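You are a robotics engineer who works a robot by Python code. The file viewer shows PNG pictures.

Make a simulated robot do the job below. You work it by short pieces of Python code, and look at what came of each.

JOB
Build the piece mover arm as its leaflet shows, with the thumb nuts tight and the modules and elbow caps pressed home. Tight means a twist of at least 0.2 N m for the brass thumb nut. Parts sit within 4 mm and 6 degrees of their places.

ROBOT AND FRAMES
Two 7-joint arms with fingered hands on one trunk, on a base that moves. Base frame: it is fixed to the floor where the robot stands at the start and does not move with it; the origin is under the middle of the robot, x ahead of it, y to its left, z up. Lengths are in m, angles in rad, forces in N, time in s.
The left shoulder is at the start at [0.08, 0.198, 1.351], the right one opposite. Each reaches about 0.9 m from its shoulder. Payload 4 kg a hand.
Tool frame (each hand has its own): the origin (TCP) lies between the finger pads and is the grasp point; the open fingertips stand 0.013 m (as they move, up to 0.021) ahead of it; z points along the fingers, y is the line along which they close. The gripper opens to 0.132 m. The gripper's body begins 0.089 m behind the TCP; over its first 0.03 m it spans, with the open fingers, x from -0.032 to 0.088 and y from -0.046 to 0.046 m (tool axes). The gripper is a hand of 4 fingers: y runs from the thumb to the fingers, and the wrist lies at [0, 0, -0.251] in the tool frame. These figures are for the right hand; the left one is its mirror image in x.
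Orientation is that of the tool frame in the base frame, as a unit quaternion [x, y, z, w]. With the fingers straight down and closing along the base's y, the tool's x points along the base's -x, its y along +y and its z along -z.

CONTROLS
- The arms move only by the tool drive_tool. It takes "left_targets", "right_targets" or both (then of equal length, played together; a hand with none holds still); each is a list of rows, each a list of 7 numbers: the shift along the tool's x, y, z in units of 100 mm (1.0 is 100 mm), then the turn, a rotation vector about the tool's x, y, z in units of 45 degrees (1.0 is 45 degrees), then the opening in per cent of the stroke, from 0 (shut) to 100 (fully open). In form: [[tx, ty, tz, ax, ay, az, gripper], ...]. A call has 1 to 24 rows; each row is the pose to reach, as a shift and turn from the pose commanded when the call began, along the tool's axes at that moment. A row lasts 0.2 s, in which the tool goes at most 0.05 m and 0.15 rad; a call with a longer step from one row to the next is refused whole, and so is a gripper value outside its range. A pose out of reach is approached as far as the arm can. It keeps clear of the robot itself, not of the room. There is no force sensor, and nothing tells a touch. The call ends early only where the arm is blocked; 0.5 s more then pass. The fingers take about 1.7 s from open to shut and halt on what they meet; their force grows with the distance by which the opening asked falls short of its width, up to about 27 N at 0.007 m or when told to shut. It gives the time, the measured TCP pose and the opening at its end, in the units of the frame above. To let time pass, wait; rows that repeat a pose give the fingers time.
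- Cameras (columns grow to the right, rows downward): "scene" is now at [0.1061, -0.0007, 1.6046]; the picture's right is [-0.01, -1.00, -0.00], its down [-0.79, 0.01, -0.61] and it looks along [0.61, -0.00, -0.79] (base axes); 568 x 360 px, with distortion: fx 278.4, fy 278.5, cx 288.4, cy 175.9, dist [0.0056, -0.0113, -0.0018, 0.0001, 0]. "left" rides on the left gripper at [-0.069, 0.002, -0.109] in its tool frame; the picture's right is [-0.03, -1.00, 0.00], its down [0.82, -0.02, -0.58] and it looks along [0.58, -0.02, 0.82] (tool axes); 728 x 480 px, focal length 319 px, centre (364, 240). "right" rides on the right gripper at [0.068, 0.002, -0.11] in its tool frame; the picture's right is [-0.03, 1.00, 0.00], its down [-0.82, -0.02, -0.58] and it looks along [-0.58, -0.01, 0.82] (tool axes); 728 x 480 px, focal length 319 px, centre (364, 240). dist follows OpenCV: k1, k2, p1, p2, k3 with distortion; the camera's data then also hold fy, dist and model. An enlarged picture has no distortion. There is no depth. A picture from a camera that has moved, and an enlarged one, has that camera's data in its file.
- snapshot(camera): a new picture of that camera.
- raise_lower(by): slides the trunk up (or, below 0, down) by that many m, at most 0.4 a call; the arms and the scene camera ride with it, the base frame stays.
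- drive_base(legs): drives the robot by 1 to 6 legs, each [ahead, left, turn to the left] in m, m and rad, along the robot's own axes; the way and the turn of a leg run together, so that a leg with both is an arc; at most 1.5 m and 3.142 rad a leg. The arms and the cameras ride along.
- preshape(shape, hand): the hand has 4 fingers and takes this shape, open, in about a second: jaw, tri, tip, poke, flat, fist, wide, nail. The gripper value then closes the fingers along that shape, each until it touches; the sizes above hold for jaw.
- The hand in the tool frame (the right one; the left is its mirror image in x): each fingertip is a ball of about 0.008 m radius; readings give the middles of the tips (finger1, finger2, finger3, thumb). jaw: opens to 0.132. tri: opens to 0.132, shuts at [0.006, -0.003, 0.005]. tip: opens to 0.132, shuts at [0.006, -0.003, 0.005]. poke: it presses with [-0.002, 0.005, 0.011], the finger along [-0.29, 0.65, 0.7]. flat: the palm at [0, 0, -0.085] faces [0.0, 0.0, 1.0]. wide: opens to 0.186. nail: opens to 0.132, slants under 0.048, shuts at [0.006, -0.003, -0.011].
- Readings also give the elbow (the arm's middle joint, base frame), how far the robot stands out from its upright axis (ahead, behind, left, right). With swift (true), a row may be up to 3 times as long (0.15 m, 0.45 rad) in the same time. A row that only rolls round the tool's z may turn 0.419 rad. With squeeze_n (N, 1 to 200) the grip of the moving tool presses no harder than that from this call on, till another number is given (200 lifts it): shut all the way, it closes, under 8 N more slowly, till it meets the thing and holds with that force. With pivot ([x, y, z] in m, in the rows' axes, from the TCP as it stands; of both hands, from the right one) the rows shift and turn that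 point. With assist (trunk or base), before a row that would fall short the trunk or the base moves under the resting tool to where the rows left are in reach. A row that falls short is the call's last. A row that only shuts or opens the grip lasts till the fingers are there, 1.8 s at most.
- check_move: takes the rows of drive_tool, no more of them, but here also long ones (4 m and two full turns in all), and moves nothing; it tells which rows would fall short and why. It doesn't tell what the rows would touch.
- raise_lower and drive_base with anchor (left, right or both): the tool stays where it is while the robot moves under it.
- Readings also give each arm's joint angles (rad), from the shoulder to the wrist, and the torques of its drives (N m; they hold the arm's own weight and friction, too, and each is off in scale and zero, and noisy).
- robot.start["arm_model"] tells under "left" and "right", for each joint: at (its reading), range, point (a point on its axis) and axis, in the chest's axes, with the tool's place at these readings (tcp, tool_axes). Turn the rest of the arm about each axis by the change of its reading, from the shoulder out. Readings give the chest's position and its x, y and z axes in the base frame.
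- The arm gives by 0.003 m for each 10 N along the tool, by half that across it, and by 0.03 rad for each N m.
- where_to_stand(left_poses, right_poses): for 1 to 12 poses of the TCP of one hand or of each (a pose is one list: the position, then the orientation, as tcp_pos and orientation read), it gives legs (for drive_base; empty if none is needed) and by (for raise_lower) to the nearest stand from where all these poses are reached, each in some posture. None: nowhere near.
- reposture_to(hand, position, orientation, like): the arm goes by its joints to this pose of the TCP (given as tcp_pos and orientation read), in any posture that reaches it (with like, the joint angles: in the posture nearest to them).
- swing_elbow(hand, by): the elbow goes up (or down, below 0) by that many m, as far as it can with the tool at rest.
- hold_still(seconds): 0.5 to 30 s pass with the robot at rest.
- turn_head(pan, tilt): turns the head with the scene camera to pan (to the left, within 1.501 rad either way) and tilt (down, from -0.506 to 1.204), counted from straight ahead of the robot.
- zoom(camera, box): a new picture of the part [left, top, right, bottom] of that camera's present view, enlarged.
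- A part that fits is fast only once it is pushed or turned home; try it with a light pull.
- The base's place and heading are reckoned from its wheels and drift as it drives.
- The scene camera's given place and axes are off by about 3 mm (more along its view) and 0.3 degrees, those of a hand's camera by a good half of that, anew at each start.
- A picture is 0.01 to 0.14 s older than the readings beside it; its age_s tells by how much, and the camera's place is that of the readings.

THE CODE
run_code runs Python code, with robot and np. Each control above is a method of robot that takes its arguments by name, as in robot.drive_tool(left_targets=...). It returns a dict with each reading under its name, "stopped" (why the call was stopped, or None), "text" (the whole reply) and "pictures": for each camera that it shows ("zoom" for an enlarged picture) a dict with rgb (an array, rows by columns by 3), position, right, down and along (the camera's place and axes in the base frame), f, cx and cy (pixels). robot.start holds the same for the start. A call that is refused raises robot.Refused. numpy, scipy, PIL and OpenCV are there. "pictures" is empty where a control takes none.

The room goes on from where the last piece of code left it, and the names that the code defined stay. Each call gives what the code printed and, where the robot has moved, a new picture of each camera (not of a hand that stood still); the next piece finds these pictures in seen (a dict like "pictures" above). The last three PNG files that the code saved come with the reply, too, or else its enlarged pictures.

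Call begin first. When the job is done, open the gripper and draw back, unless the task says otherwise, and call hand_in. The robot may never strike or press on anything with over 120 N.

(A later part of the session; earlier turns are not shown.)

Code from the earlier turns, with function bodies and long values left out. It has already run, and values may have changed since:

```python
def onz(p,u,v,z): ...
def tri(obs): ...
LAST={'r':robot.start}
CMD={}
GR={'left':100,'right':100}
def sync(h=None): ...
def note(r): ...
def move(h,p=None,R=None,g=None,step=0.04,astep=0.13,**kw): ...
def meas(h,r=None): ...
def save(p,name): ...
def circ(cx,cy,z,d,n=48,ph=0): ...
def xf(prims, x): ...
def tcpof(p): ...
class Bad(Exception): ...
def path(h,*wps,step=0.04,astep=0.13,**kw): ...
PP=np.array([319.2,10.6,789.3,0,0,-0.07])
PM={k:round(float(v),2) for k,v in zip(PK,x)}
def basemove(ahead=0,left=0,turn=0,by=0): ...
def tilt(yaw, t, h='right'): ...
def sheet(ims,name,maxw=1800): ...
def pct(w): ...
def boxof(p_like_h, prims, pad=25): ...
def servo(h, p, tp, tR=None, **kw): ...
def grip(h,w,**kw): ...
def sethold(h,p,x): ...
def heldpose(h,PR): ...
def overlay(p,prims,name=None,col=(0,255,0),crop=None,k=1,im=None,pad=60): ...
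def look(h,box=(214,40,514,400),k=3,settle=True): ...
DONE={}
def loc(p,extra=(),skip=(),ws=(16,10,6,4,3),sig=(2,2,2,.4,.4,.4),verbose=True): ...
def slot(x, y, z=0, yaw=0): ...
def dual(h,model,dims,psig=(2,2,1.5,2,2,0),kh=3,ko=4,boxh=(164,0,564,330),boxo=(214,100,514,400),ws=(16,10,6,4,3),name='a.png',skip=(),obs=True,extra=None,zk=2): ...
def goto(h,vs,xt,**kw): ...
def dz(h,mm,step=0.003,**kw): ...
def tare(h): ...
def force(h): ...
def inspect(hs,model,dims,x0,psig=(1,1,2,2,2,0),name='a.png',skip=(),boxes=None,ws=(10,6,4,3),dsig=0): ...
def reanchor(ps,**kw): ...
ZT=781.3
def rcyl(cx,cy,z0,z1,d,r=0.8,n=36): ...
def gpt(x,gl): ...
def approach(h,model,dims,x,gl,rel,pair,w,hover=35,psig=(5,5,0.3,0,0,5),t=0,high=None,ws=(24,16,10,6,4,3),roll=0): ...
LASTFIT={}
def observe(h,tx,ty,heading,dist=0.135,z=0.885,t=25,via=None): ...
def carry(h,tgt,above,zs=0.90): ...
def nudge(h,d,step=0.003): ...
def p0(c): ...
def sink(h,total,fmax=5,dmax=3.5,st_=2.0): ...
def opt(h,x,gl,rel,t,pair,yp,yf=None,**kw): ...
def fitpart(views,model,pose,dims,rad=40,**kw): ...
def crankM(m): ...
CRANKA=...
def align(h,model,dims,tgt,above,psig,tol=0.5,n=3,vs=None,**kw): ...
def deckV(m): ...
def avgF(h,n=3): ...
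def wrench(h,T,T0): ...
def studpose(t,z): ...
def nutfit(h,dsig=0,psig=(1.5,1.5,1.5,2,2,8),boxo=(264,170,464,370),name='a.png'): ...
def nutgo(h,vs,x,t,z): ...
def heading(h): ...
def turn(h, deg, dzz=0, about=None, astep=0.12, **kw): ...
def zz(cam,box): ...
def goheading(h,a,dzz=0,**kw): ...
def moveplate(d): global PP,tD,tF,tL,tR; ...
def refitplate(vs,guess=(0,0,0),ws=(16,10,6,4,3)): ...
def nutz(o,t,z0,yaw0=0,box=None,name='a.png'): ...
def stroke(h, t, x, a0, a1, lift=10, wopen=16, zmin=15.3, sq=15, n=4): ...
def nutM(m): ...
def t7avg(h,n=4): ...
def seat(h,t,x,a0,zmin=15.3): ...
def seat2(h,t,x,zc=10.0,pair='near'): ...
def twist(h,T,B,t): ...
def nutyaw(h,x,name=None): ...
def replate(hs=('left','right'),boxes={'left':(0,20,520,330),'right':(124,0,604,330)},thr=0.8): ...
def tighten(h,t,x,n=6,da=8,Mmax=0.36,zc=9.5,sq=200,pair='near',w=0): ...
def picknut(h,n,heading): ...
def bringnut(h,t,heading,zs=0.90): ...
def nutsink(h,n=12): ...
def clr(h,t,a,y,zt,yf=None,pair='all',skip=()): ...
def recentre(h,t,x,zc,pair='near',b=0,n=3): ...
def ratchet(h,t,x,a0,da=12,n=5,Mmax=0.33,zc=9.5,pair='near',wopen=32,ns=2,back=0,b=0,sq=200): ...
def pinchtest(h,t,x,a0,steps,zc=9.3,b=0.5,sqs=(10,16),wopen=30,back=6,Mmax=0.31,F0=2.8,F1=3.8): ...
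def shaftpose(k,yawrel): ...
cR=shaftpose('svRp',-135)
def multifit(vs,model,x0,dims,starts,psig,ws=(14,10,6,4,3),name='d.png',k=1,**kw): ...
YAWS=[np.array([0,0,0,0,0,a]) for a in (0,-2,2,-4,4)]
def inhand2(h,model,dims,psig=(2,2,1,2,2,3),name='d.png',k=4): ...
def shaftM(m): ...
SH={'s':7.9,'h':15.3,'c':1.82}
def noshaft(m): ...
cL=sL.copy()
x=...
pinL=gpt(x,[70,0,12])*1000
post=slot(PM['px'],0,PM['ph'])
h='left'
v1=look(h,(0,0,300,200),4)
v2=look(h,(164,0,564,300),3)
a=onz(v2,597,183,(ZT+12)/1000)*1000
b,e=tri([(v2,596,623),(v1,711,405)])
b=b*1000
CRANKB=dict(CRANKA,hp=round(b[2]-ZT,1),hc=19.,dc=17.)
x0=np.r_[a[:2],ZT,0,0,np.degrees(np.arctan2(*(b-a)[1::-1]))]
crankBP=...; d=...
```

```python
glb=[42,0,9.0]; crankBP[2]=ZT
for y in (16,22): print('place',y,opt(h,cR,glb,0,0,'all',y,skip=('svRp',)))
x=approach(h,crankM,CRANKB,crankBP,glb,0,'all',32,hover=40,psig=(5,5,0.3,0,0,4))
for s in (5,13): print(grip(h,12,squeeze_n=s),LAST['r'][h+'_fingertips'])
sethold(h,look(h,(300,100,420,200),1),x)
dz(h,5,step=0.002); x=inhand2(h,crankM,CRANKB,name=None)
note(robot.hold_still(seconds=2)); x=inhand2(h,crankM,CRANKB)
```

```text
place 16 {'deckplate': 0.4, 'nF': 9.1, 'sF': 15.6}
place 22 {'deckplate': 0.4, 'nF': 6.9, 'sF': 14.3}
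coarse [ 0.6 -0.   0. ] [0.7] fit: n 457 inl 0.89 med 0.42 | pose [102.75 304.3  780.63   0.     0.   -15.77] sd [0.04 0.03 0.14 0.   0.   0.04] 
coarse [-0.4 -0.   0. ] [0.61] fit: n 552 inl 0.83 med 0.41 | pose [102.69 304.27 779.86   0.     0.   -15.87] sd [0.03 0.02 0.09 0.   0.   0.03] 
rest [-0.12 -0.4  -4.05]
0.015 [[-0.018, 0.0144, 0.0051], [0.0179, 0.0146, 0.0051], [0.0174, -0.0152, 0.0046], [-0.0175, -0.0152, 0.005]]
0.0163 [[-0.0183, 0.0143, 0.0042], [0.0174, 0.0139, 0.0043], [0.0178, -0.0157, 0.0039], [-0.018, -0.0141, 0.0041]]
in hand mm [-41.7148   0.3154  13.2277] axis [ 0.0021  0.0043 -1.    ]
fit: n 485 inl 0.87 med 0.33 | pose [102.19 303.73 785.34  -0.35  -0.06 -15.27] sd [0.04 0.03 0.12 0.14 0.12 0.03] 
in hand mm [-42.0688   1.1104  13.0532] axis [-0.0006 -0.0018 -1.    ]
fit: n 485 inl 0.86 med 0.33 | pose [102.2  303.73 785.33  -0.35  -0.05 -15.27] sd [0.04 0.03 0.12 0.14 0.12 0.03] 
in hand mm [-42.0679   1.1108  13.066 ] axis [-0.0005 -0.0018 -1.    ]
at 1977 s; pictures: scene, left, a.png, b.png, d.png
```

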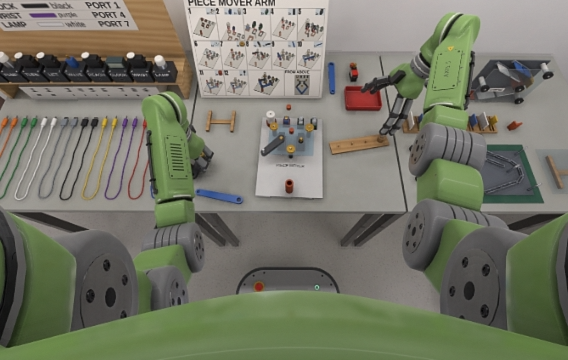

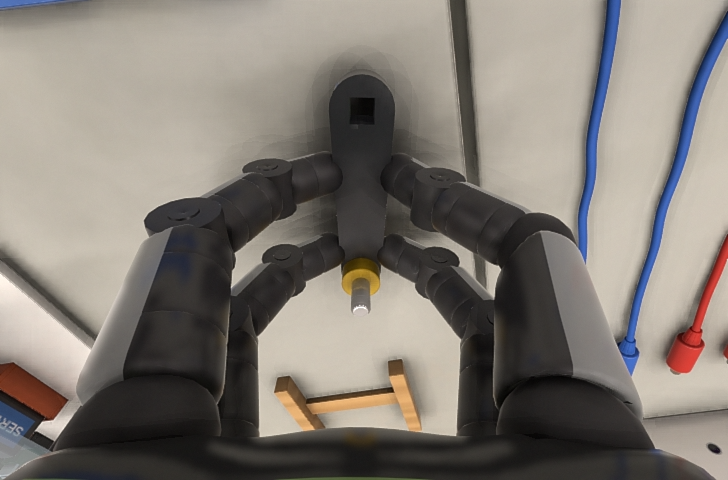

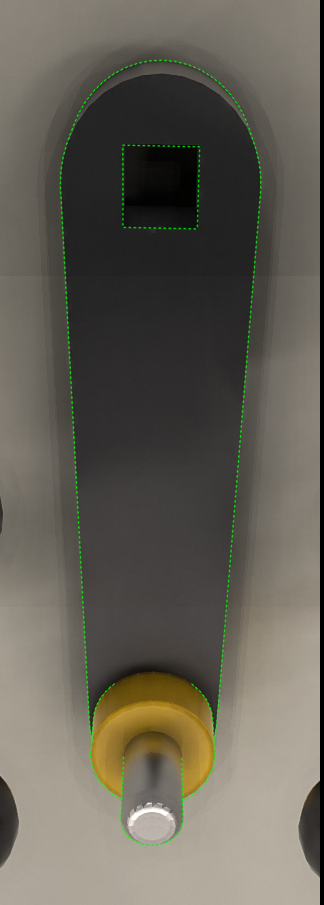

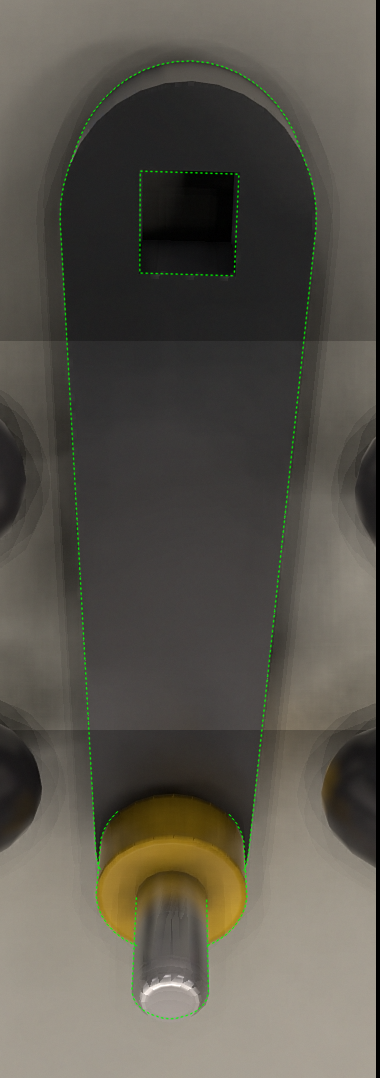

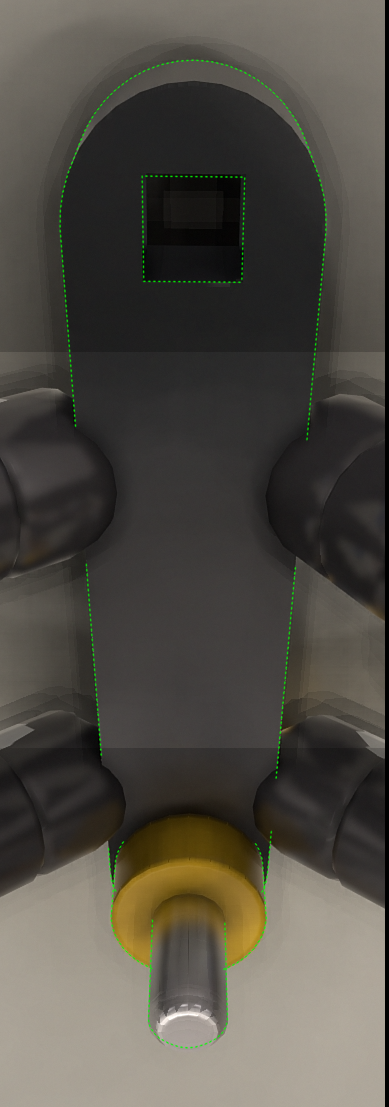

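```python
dz(h,30,step=0.012)
a=np.radians(cR[5]); carry(h,cR+[24*np.cos(a),24*np.sin(a),0,0,0,0],28,zs=0.905)
pr=xf(crankM(CRANKB),heldpose(h,CMD[h]))
vs=[loc(look(h,(124,0,564,260),4),pr),loc(look('right',(264,190,464,340),6,settle=False),pr)]
sR,d=fitpart(vs,shaftM,cR,dict(SH,s=8.0),psig=(1,1,.5,0,0,3),dsig=0,csig=(0,0),ws=(8,6,4,3),name='b.png',rad=0,k=3,gap=3); print((sR-cR).round(2))
if LASTFIT['inl']<0.6: raise Bad('shaft fit')
cR=sR.copy(); cR[2]=PP[2]+42
KW=dict(boxh=(124,0,564,330),boxo=(264,190,484,360),ko=5,ws=(10,6,4,3),zk=1)
goto(h,vs,cR+[0,0,21,0,0,0],step=0.008)
vs,x=dual(h,crankM,CRANKB,psig=(1.5,1.5,1.5,1,1,2),**KW); print((x-cR).round(2))
vs,x=align(h,crankM,CRANKB,cR,17.8,(1.5,1.5,1.5,1,1,2),tol=0.6,vs=vs,**KW)
```

```text
fit: n 777 inl 0.63 med 0.68 |   cam left corr [ 0.76 -0.02  0.45 -0.1  -0.15  0.1 ] sd [0.12 0.15 0.07 0.05 0.03 0.02]
fit: n 1663 inl 0.80 med 0.56 |   cam right corr [-0.17 -0.02  0.48  0.09  0.11  0.04] sd [0.2  0.19 0.16 0.03 0.03 0.02]
fit: n 485 inl 0.86 med 0.20 | pose [ 205.76  -22.16  831.3     0.      0.   -136.74] sd [0.01 0.01 0.07 0.   0.   0.24] 
[ 0.3   0.27 -0.    0.    0.   -0.37]
fit: n 756 inl 0.63 med 0.82 |   cam left corr [ 1.54  1.25  0.21  0.21 -0.39 -0.03] sd [0.16 0.15 0.08 0.06 0.05 0.03]
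fit: n 1440 inl 0.83 med 0.51 |   cam right corr [-0.35  0.33  0.15  0.15  0.14  0.06] sd [0.22 0.24 0.17 0.04 0.03 0.02]
coarse [ 0.   0.1 -0.1] [0.77, 0.77] fit: n 524 inl 0.91 med 0.31 | pose [ 206.82  -22.5   852.4     0.03    0.11 -136.95] sd [0.04 0.04 0.1  0.18 0.15 0.05] 
in hand mm [-42.0772   1.0349  13.3138] axis [-0.0059  0.0018 -1.    ]
[ 1.06 -0.34 21.1   0.03  0.11 -0.21]
fit: n 724 inl 0.57 med 0.77 |   cam left corr [ 1.48  1.36  1.19  0.27 -0.46 -0.01] sd [0.17 0.16 0.09 0.06 0.05 0.03]
fit: n 1415 inl 0.84 med 0.53 |   cam right corr [-0.38  0.28  0.23  0.14  0.14  0.05] sd [0.22 0.25 0.17 0.04 0.03 0.02]
coarse [-0.  0. -0.] [0.83, 0.81] fit: n 527 inl 0.89 med 0.29 | pose [ 205.04  -22.47  848.79    0.07    0.18 -136.98] sd [0.04 0.04 0.11 0.18 0.15 0.05] 
in hand mm [-42.0747   1.0397  13.3977] axis [-0.0068  0.0011 -1.    ]
>> to target [-0.72 -0.31 17.49  0.07  0.18 -0.23]
fit: n 747 inl 0.59 med 0.84 |   cam left corr [ 1.11  1.87  0.43  0.19 -0.37  0.01] sd [0.18 0.16 0.09 0.06 0.06 0.03]
fit: n 1416 inl 0.84 med 0.53 |   cam right corr [-0.37  0.24  0.2   0.13  0.14  0.05] sd [0.23 0.25 0.17 0.04 0.03 0.02]
coarse [0. 0. 0.] [0.83, 0.81] fit: n 524 inl 0.92 med 0.28 | pose [ 206.04  -21.16  849.03    0.13   -0.27 -136.47] sd [0.04 0.04 0.11 0.18 0.15 0.05] 
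in hand mm [-42.041    1.0277  13.362 ] axis [-0.0054  0.0017 -1.    ]
>> to target [ 0.29  1.   17.73  0.13 -0.27  0.27]
fit: n 738 inl 0.61 med 0.83 |   cam left corr [ 1.72  0.98 -0.04  0.12 -0.33 -0.01] sd [0.16 0.15 0.08 0.06 0.05 0.03]
fit: n 1419 inl 0.84 med 0.51 |   cam right corr [-0.35  0.21  0.25  0.12  0.14  0.05] sd [0.22 0.25 0.17 0.04 0.03 0.02]
coarse [0.2 0.1 0.2] [0.83, 0.8] fit: n 520 inl 0.90 med 0.31 | pose [ 206.08  -22.56  849.49   -0.4     0.28 -136.97] sd [0.04 0.04 0.11 0.18 0.15 0.05] 
in hand mm [-42.0718   1.0348  13.3771] axis [-0.0067  0.0017 -1.    ]
>> to target [ 0.33 -0.4  18.19 -0.4   0.28 -0.23]
at 1992 s; pictures: scene, left, b.png, a.png
```

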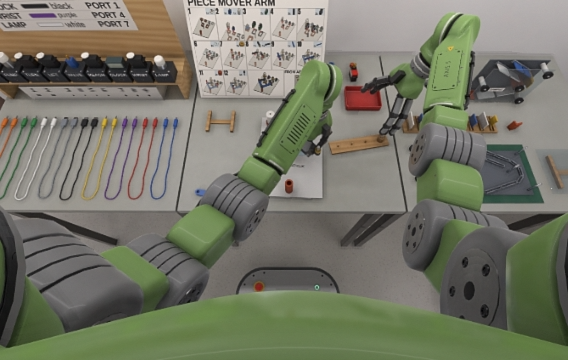

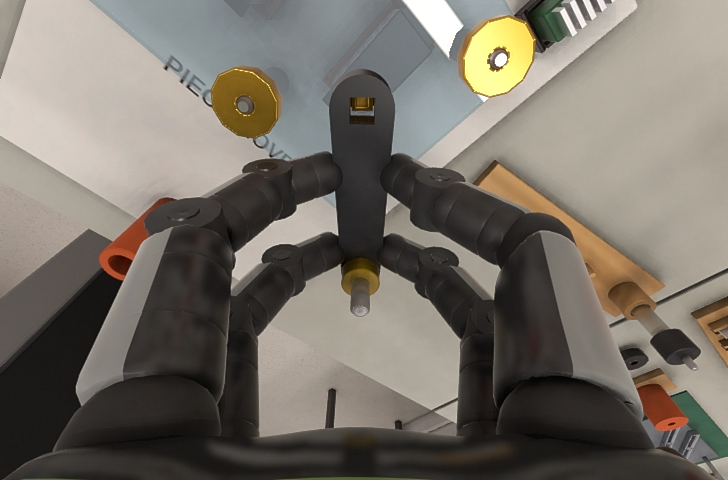

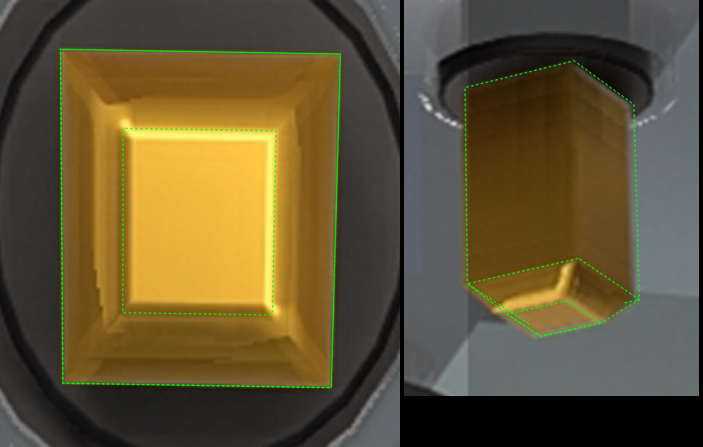

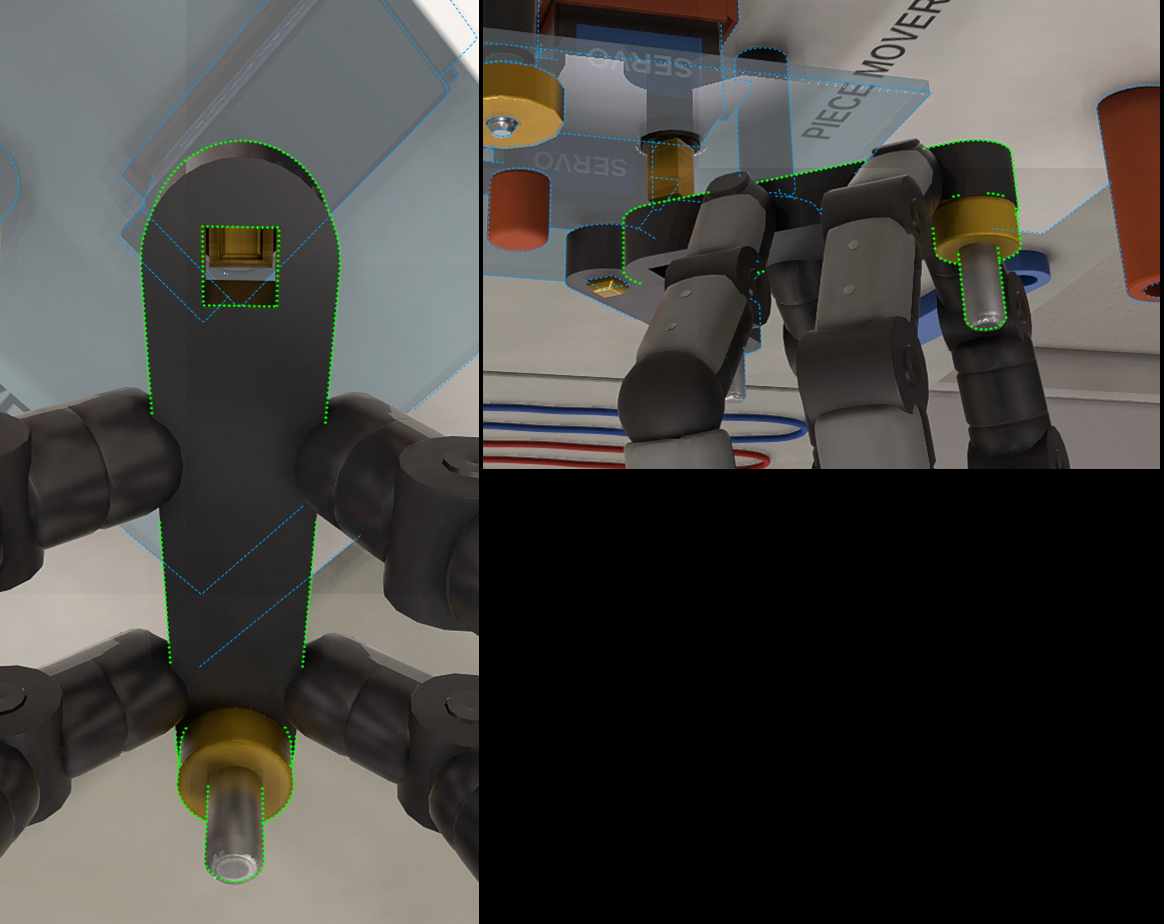

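```python
tare(h); done=sink(h,19,fmax=2.5,dmax=2.0,st_=1.5); print(force(h).round(1))
vs,x=dual(h,crankM,CRANKB,psig=(1.5,1.5,2.5,2,2,2),**KW); e=x-cR; print(e.round(2))
if e[2]<1.0 and np.abs(e[3:]).max()<2.5:
    grip(h,28,squeeze_n=200); dz(h,12,step=0.004); dz(h,30,step=0.01)
    vs,x,_=inspect(['left','right'],crankM,CRANKB,cR,psig=(1,1,1.5,2,2,2),boxes={'left':(124,0,564,300),'right':(264,190,484,360)}); print((x-cR).round(2))
    DONE['crR']=(crankM,CRANKB,x.copy()); pinR=gpt(x,[70,0,20.3])*1000; print(pinR,np.hypot(*(pinR-post[:3])[:2]))
```

```text
1.5:lag-1.0,F0.6  3.0:lag-0.4,F0.4  4.5:lag-1.1,F0.5  6.0:lag-1.1,F0.4  7.5:lag0.1,F0.1  9.0:lag-0.6,F0.7  10.5:lag-0.6,F-0.2  12.0:lag-0.6,F0.6  13.5:lag-1.0,F0.4  15.0:lag-1.0,F0.7  16.5:lag-1.0,F0.4  18.0:lag-1.5,F0.6  19.0:lag0.7,F0.2  
[ 0.3 -0.5  0.2]
fit: n 771 inl 0.66 med 0.64 |   cam left corr [ 0.08  0.67  0.76  0.11 -0.07  0.2 ] sd [0.18 0.13 0.07 0.06 0.07 0.03]
fit: n 1353 inl 0.84 med 0.52 |   cam right corr [-0.34  0.31  0.21  0.14  0.14  0.06] sd [0.23 0.26 0.18 0.04 0.03 0.02]
coarse [0.1 0.1 0.4] [0.86, 0.82] fit: n 516 inl 0.90 med 0.40 | pose [ 205.73  -22.42  831.04   -0.49    0.08 -136.94] sd [0.04 0.04 0.15 0.19 0.17 0.05] 
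in hand mm [-42.0901   1.0685  13.1281] axis [-0.0051 -0.0003 -1.    ]
[-0.03 -0.26 -0.26 -0.49  0.08 -0.2 ]
fit: n 1054 inl 0.63 med 0.87 |   cam left corr [ 0.55  1.04  0.19  0.11 -0.2   0.03] sd [0.1  0.12 0.06 0.04 0.03 0.02]
fit: n 1151 inl 0.88 med 0.44 |   cam right corr [-0.25  0.52  0.13  0.18  0.14  0.07] sd [0.29 0.3  0.23 0.05 0.04 0.03]
coarse [-0.1 -0.5 -0.1] [0.86, 0.78] fit: n 666 inl 0.93 med 0.21 | pose [ 205.73  -22.33  831.56    1.27    0.15 -136.84] sd [0.04 0.03 0.09 0.16 0.15 0.04] 
[-0.03 -0.17  0.26  1.27  0.15 -0.1 ]
[154.7156 -70.6469 850.9307] 125.1581438898407
at 2005 s; pictures: scene, left, a.png
```

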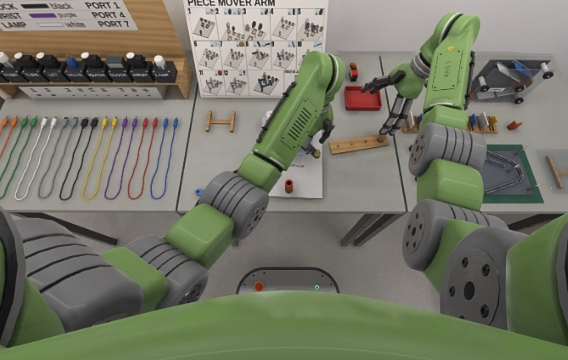

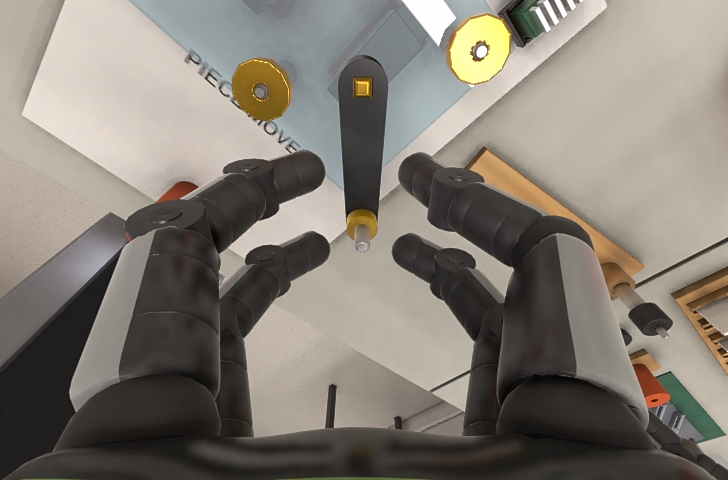

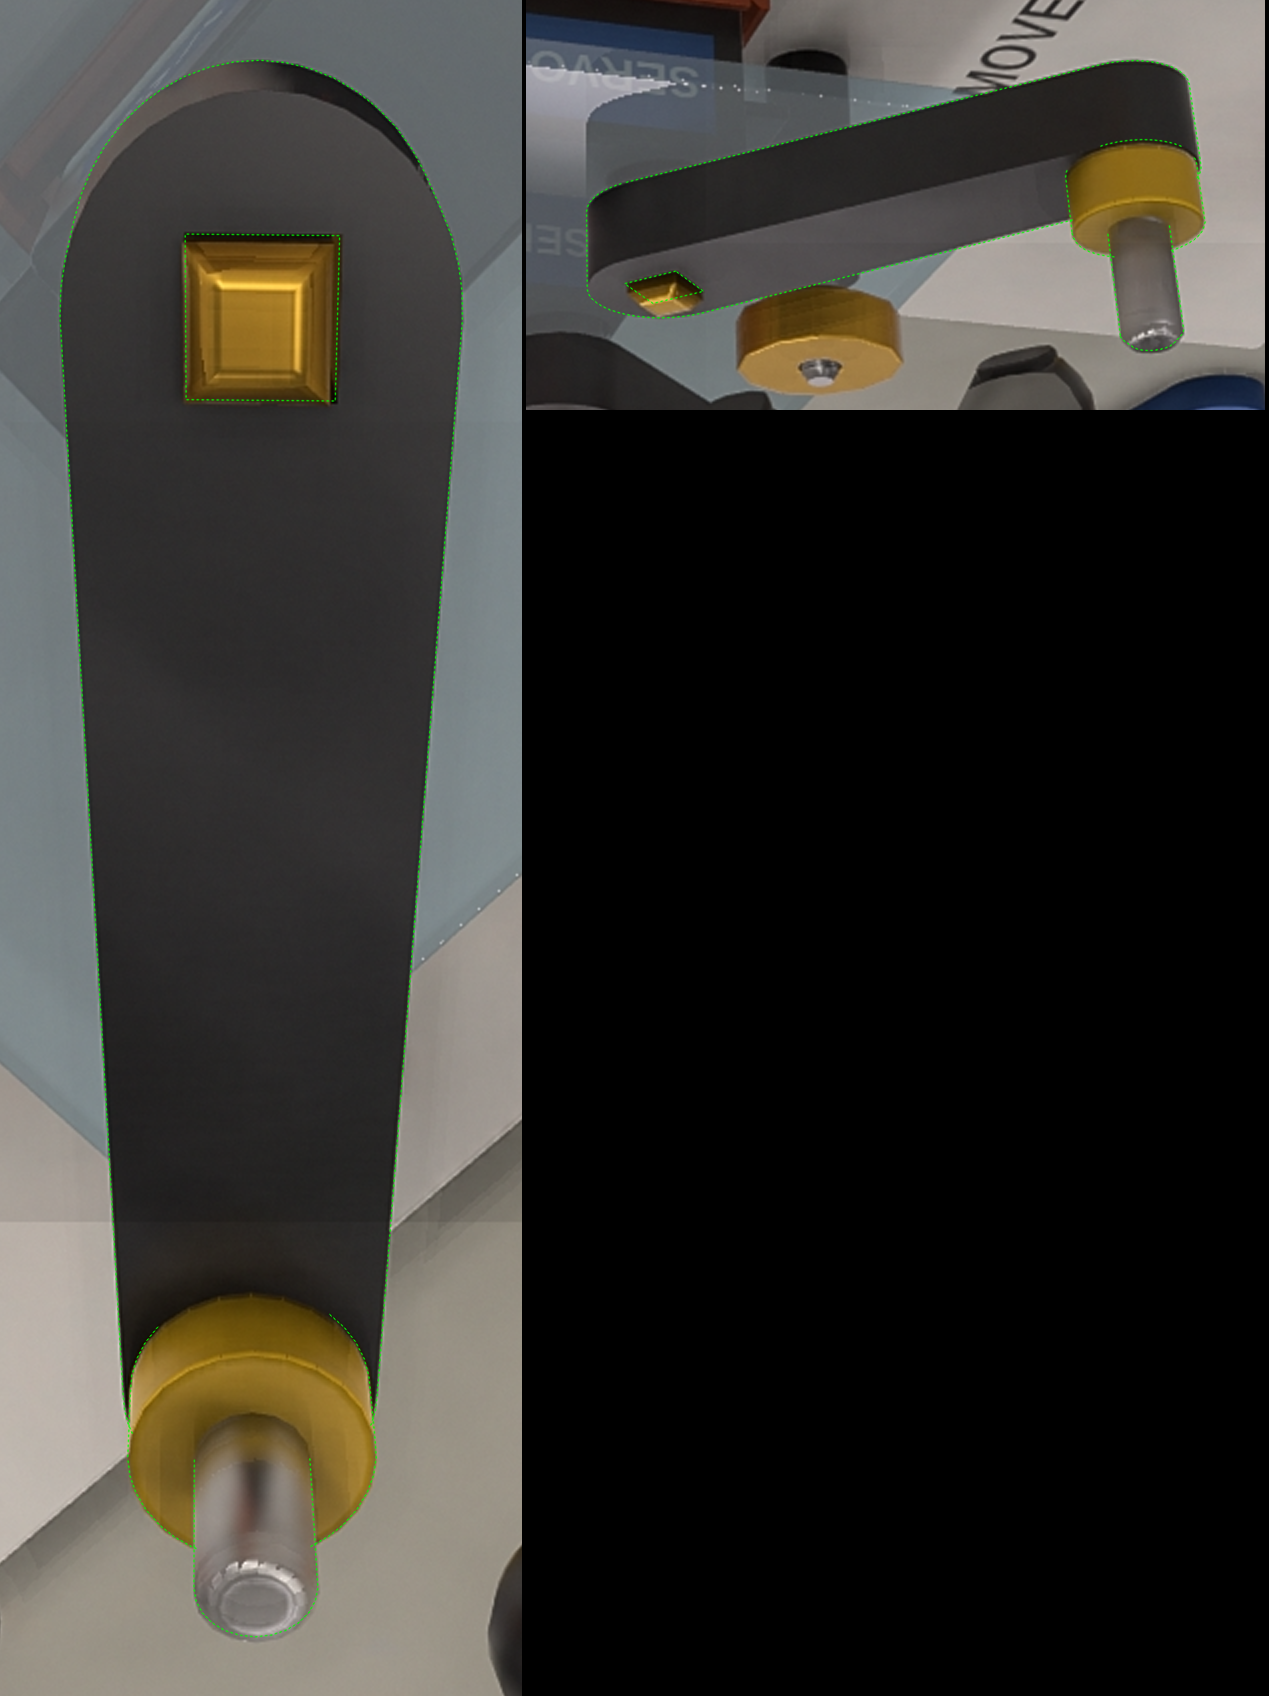

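```python
dz('left',45,step=0.015); dz('right',15,step=0.015)
path('left',([0.20,0.12,0.92],tilt(-98,0,'left'),pct(60)),([0.135,0.255,0.90],None,None))
basemove(ahead=-0.07)
ps=[look('right',(164,130,604,400),2)]
qs=reanchor(ps); sync()
v1=look('left',(164,0,564,330),3); 
move('left',[0.075,0.235,0.86],tilt(-125,0,'left'),step=0.02)
v2=look('left',(164,0,564,330),3); sheet([v1['rgb'],v2['rgb']],'a.png',maxw=2500)
```

```text
base in T [-0.4024  0.0093  0.    ] 0.7930573897182747 chest z 1.3231
fit: n 692 inl 0.93 med 0.38 |   cam right corr [-1.31  0.84 -0.49  0.07  0.03  0.08] sd [0.59 0.52 0.34 0.08 0.08 0.06]
shift [[1.2263 0.1921 0.8258]] [[-0.0854  0.067  -0.0137]]
at 2015 s; pictures: scene, right, left
```

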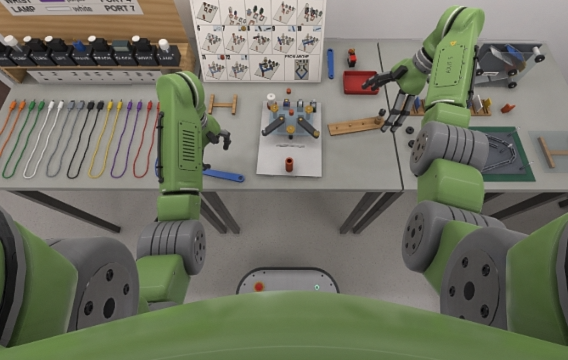

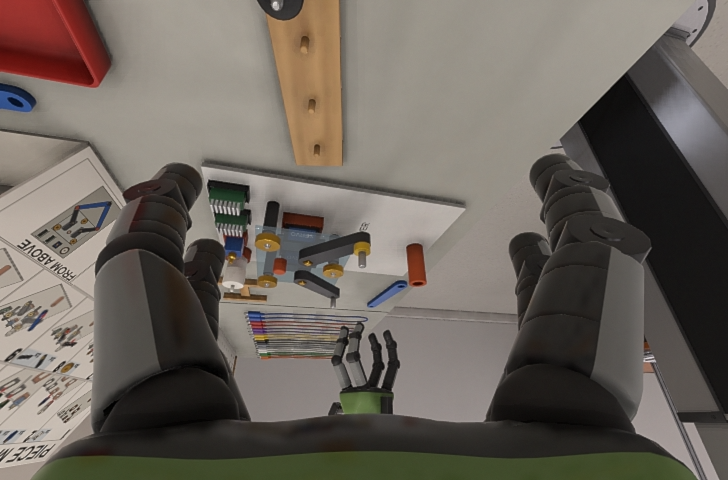

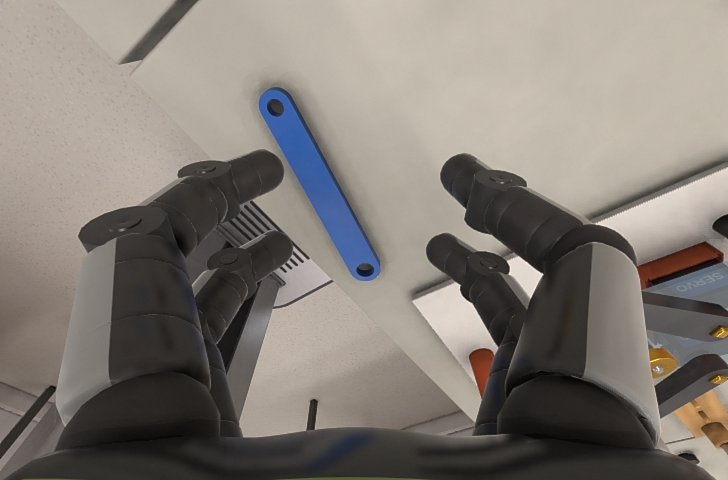

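```python
def linkM(m):
    return [('hull',np.vstack([rcyl(0,0,0,m['h'],m['d0'],0.4),rcyl(m['L'],0,0,m['h'],m['d1'],0.4)])),('loop',circ(0,0,m['h'],m['e0'],24)),('loop',circ(m['L'],0,m['h'],m['e1'],32))]
a=onz(v2,(275.5-164)*3,107.5*3,(ZT+8)/1000)*1000; b=onz(v2,(366-164)*3,269.5*3,(ZT+8)/1000)*1000; print(a,b,np.linalg.norm(a-b))
LINK={'h':8,'d0':18,'d1':22,'L':125,'e0':9,'e1':13}
x0=np.r_[a[:2],ZT,0,0,np.degrees(np.arctan2(*(b-a)[1::-1]))]
lA,d=fitpart([v2,v1],linkM,x0,LINK,psig=(3,3,.3,0,0,3),dsig={'h':1.5,'d0':2,'d1':2,'L':1.0,'e0':1.5,'e1':1.5},ws=(14,10,6,4,3),name='a.png',k=1,rad=0)
```

```text
[ 52.1732 283.8045 789.3   ] [ 29.725  161.7241 789.3   ] 124.1271628270495
fit: n 638 inl 0.99 med 0.12 | pose [  51.69  283.75  781.25    0.      0.   -100.69] sd [0.42 0.41 0.29 0.   0.   0.08] {'h': 8.35, 'd0': 17.63, 'd1': 22.68, 'L': 124.17, 'e0': 8.89, 'e1': 13.22}
at 2015 s; pictures: a.png
```

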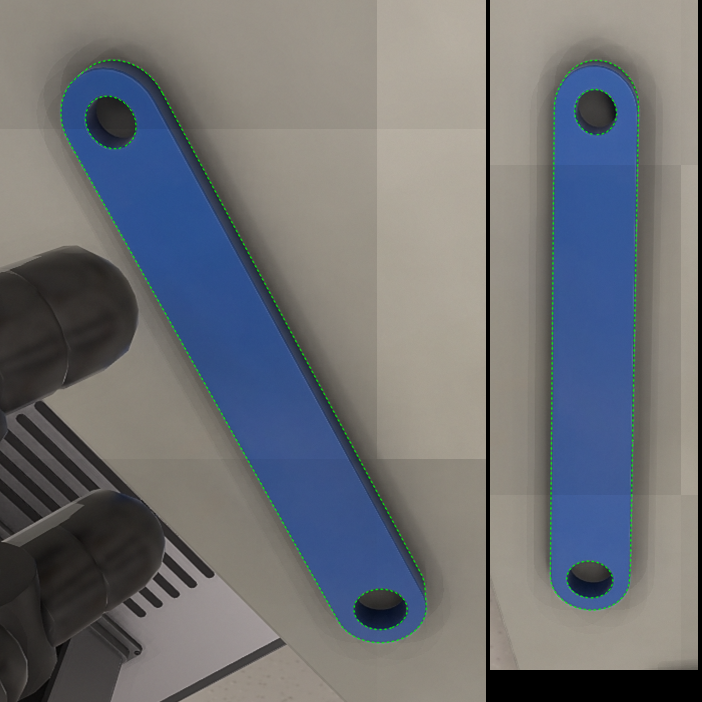

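```python
LINK=dict(d,L=125.0)
lA,d=fitpart([v2,v1],linkM,lA,LINK,psig=(3,3,1.5,0,0,3),dsig={'h':0.5,'d0':1,'d1':1,'e0':1,'e1':1},ws=(6,4,3),name=None,k=1,rad=0); LINK=d
h='left'; Rg=tilt(lA[5],0,h); c=gpt(lA,[62,0,0])
move(h,np.r_[c[:2],0.845],Rg,step=0.02)
r=note(robot.preshape(shape='nail',hand=h)); GR[h]=100; print(r['left_fingertips'],r['left_grip_width']); sync(h)
for w in (48,32,20):
    print(w,grip(h,w,squeeze_n=200),LAST['r']['left_fingertips'])
q=look('right',(320,290,410,400),6); save(q,'a.png'); print(meas(h)[0])
```

```text
fit: n 638 inl 0.99 med 0.12 | pose [  51.4   283.59  779.89    0.      0.   -100.69] sd [0.4  0.4  0.48 0.   0.   0.08] {'h': 8.41, 'd0': 17.75, 'd1': 22.83, 'L': 125.0, 'e0': 8.95, 'e1': 13.33}
[[-0.0177, 0.0736, 0.0048], [0.0182, 0.0735, 0.0054], [0.0176, -0.0733, 0.0047], [-0.0179, -0.0734, 0.0049]] 0.1243
48 0.0485 [[-0.0182, 0.0324, -0.011], [0.0187, 0.0322, -0.0106], [0.017, -0.0323, -0.0107], [-0.0184, -0.0324, -0.0109]]
32 0.0303 [[-0.0181, 0.0245, -0.0107], [0.0178, 0.0235, -0.0115], [0.0175, -0.0238, -0.0116], [-0.0179, -0.0244, -0.0099]]
20 0.0191 [[-0.018, 0.017, -0.0109], [0.0181, 0.0178, -0.0109], [0.018, -0.0167, -0.0105], [-0.0176, -0.0189, -0.0115]]
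[0.0409 0.2233 0.8449]
at 2026 s; pictures: scene, left, a.png
```

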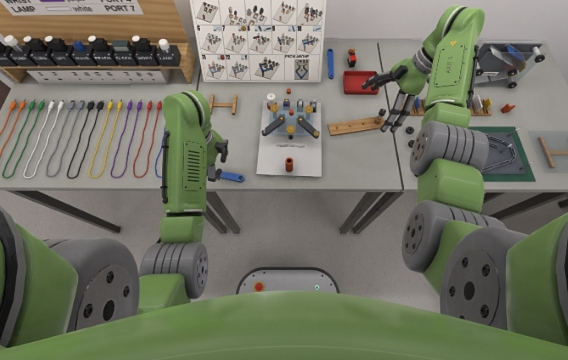

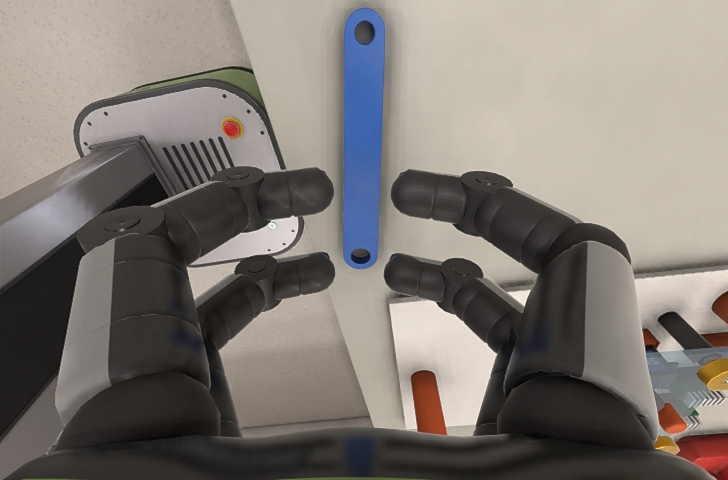

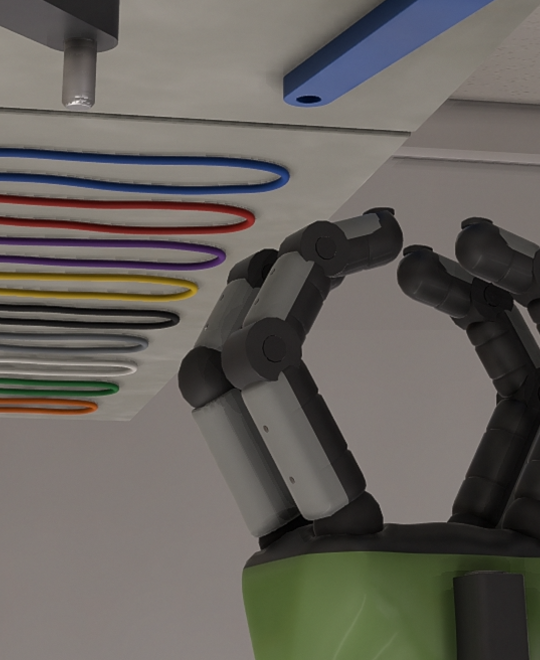

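```python
def nailpose(h,x,lx,up,R=None):
    R=tilt(x[5],0,h) if R is None else R; return gpt(x,[lx,0,0])+[0,0,(9.5+up)/1000]-R.apply([0,0.0004,-0.011]),R
grip(h,33)
def seelink(h,x,psig=(3,3,1.5,0,0,2),name='a.png',k=3):
    p=look(h,boxof(h,xf(linkM(LINK),x),20),k); p['occ']=[]
    y=multifit([p],linkM,x,LINK,YAWS[:3],psig,name=name); return p,y
p,x=seelink(h,lA); P,R=nailpose(h,x,62,18); servo(h,p,P,R,step=0.01)
p,x=seelink(h,x); P,R=nailpose(h,x,62,3); servo(h,p,P,R,step=0.005)
p,x=seelink(h,x); P,R=nailpose(h,x,62,0); e=(P-tcpof(p)[0])*1000; print('rest',e.round(2)); nudge(h,[e[0]*.8,e[1]*.8,0])
T0,Z0=avgF(h,2)
for i in range(8):
    dz(h,-1.0); T,Z=avgF(h,2); F=wrench(h,T,T0); print('cmd %.1f meas %.1f'%(CMD[h][0][2]*1000-ZT,Z[2]*1000-ZT),F.round(1))
    if F[2]>2.0: break
p,x=seelink(h,x); sethold(h,p,x); print(LAST['r']['left_fingertips'])
```

```text
fit: n 416 inl 0.93 med 0.36 | pose [  52.44  283.75  779.22    0.      0.   -100.67] sd [0.04 0.06 0.14 0.   0.   0.03] 
fit: n 521 inl 0.93 med 0.52 | pose [  51.55  283.71  780.27    0.      0.   -100.68] sd [0.03 0.04 0.08 0.   0.   0.03] 
fit: n 561 inl 0.86 med 0.28 | pose [  52.38  284.36  779.68    0.      0.   -100.64] sd [0.02 0.05 0.07 0.   0.   0.02] 
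rest [ 0.79  0.04 -2.58]
cmd -1.1 meas -0.4 [-0. -0. -0.]
cmd -2.1 meas -2.8 [-0.  -0.   0.1]
cmd -3.1 meas -1.6 [ 0.1 -0.  -0.1]
cmd -4.1 meas -3.1 [ 0. -0.  0.]
cmd -5.1 meas -3.3 [0.2 0.2 1.1]
cmd -6.1 meas -3.6 [0.2 0.7 3.6]
fit: n 567 inl 0.84 med 0.23 | pose [  51.48  285.09  779.15    0.      0.   -100.61] sd [0.02 0.05 0.06 0.   0.   0.02] 
in hand mm [-62.5363   0.8963  -3.2374] axis [ 0.0004  0.0012 -1.    ]
[[-0.0177, 0.0242, -0.0113], [0.0177, 0.0237, -0.011], [0.0182, -0.0251, -0.0118], [-0.0179, -0.0249, -0.0109]]
at 2042 s; pictures: scene, left, a.png
```

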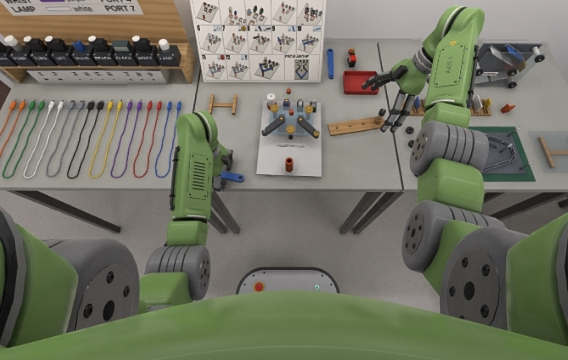

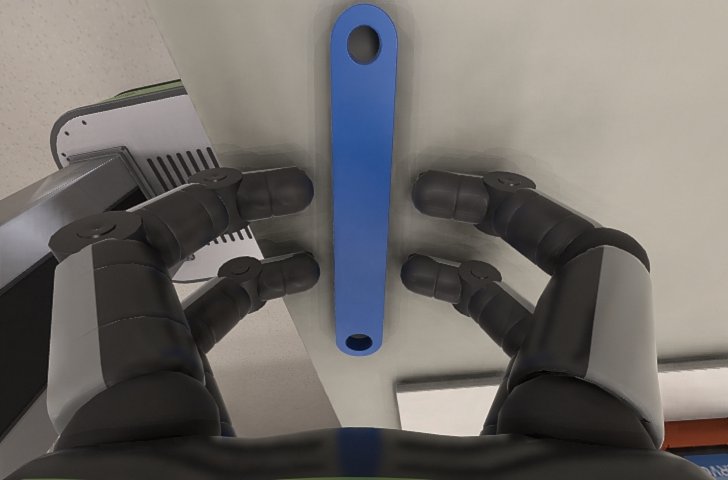

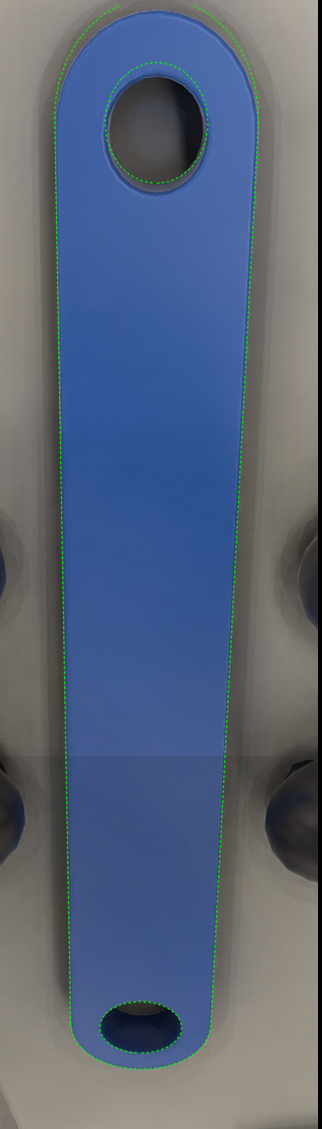

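```python
dz(h,0.7)
print(grip(h,0,squeeze_n=5),LAST['r']['left_fingertips'])
dz(h,7,step=0.008); ims=[]
for i in range(3):
    p,x=seelink(h,heldpose(h,CMD[h]),psig=(2,2,2,3,3,2),name=None); sethold(h,p,x); ims.append(overlay(p,xf(linkM(LINK),x))); print(LAST['r']['left_fingertips'])
    if i<2: note(robot.hold_still(seconds=3))
sheet(ims,'a.png')
save(look('right',(340,260,420,340),8,settle=False),'b.png')
```

```text
0.0169 [[-0.0185, 0.015, -0.011], [0.0187, 0.0153, -0.011], [0.018, -0.0169, -0.011], [-0.0185, -0.0167, -0.011]]
fit: n 576 inl 0.88 med 0.34 | pose [  53.5   283.21  787.18    0.76   -0.22 -101.91] sd [0.09 0.03 0.17 0.18 0.71 0.03] 
in hand mm [-61.5315  -1.4513  -4.6864] axis [ 0.0136  0.0022 -0.9999]
[[-0.0185, 0.015, -0.011], [0.0187, 0.0153, -0.011], [0.018, -0.0169, -0.011], [-0.0185, -0.0167, -0.011]]
fit: n 576 inl 0.88 med 0.32 | pose [  53.51  283.21  787.17    0.76   -0.19 -101.9 ] sd [0.1  0.03 0.17 0.18 0.71 0.03] 
in hand mm [-61.5274  -1.4516  -4.6794] axis [ 0.0135  0.0016 -0.9999]
[[-0.0185, 0.015, -0.011], [0.0187, 0.0153, -0.011], [0.018, -0.0169, -0.011], [-0.0185, -0.0167, -0.011]]
fit: n 576 inl 0.87 med 0.33 | pose [  53.51  283.21  787.17    0.76   -0.21 -101.9 ] sd [0.1  0.03 0.17 0.18 0.71 0.03] 
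in hand mm [-61.528   -1.4551  -4.6784] axis [ 0.0135  0.0021 -0.9999]
[[-0.0185, 0.015, -0.011], [0.0187, 0.0153, -0.011], [0.018, -0.0169, -0.011], [-0.0185, -0.0167, -0.011]]
at 2054 s; pictures: scene, left, a.png, b.png
```

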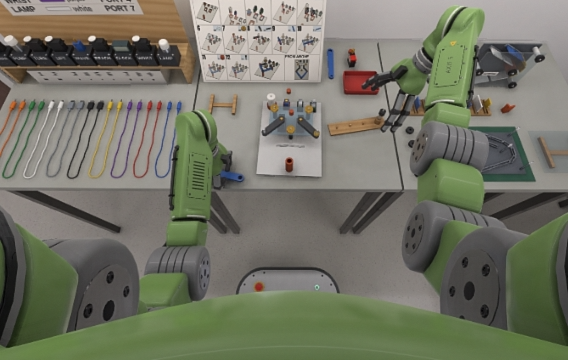

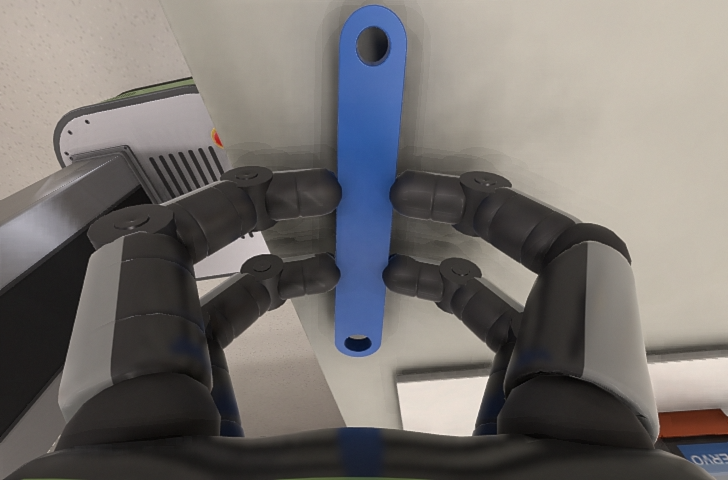

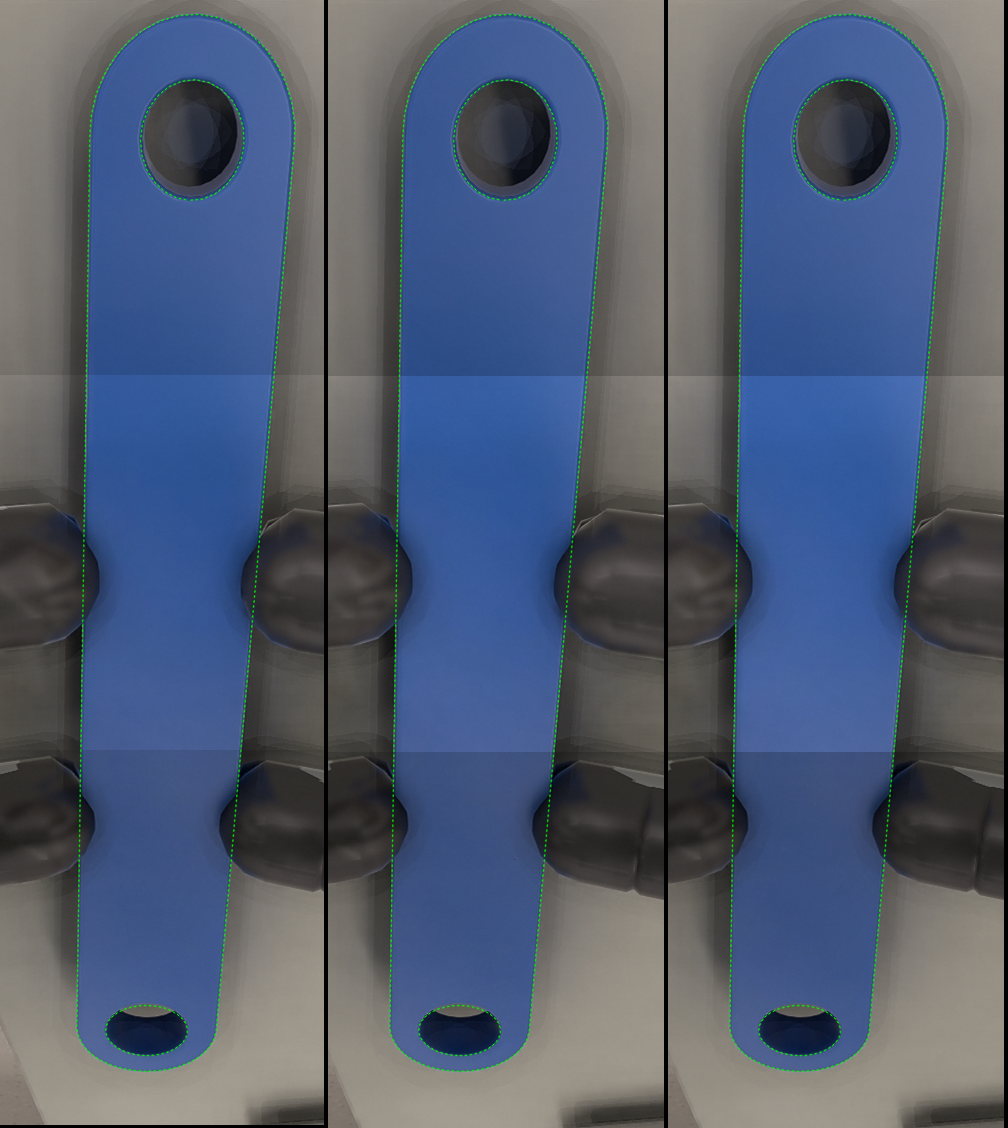

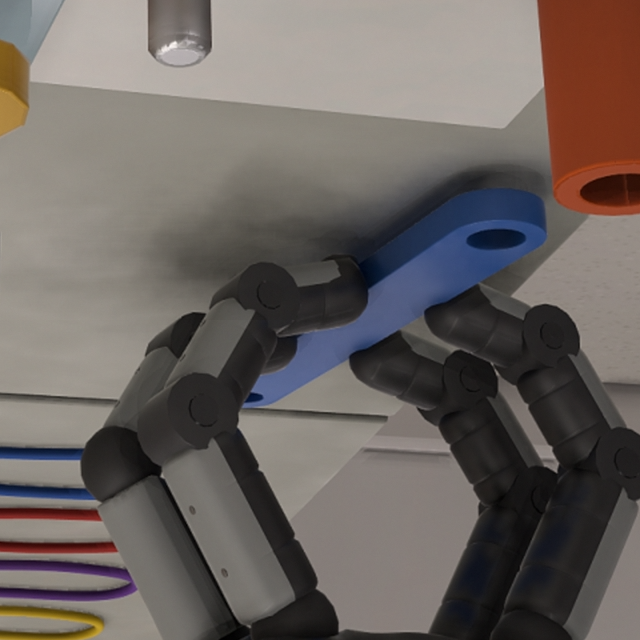

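```python
def linkpose(pin,z0,z1):
    post=slot(PM['px'],0,0); d=post[:2]-pin[:2]; a=np.arctan2(d[1],d[0]); t=np.degrees((z1-z0)/125.)
    return np.r_[pin[:2],z0,t*np.sin(a),-t*np.cos(a),np.degrees(a)]
tA=linkpose(pinL,843.0,844.1); print(tA,gpt(tA,[125,0,0])*1000)
dz(h,30,step=0.008)
observe('right',0.110,0.050,100,dist=0.215,z=0.905,t=25)
carry(h,tA,24,zs=0.89)
KW=dict(boxh=(124,0,604,400),boxo=(244,170,484,360),ko=5,ws=(10,6,4,3),zk=1)
vs,x=dual(h,linkM,LINK,psig=(1.5,1.5,1.5,1.5,1.5,2),**KW); print((x-tA).round(2))
```

```text
[ 160.1278   88.8067  843.       -0.3084    0.3989 -142.2909] [ 61.2408  12.3532 844.1   ]
fit: n 598 inl 0.66 med 0.49 |   cam left corr [ 0.86  0.5  -0.17 -0.14 -0.08  0.08] sd [0.23 0.13 0.07 0.04 0.06 0.05]
fit: n 862 inl 0.83 med 0.40 |   cam right corr [ 0.69  0.66 -1.79  0.22  0.03  0.05] sd [0.18 0.16 0.15 0.03 0.03 0.02]
coarse [0.  0.1 0.2] [0.91, 0.7] fit: n 709 inl 0.87 med 0.25 | pose [ 160.63   87.16  866.12   -1.67    0.52 -142.19] sd [0.03 0.04 0.13 0.23 0.18 0.02] 
in hand mm [-61.6568  -1.525   -3.7138] axis [ 0.0015  0.0181 -0.9998]
[ 0.51 -1.64 23.12 -1.36  0.12  0.1 ]
at 2062 s; pictures: scene, right, left, a.png
```

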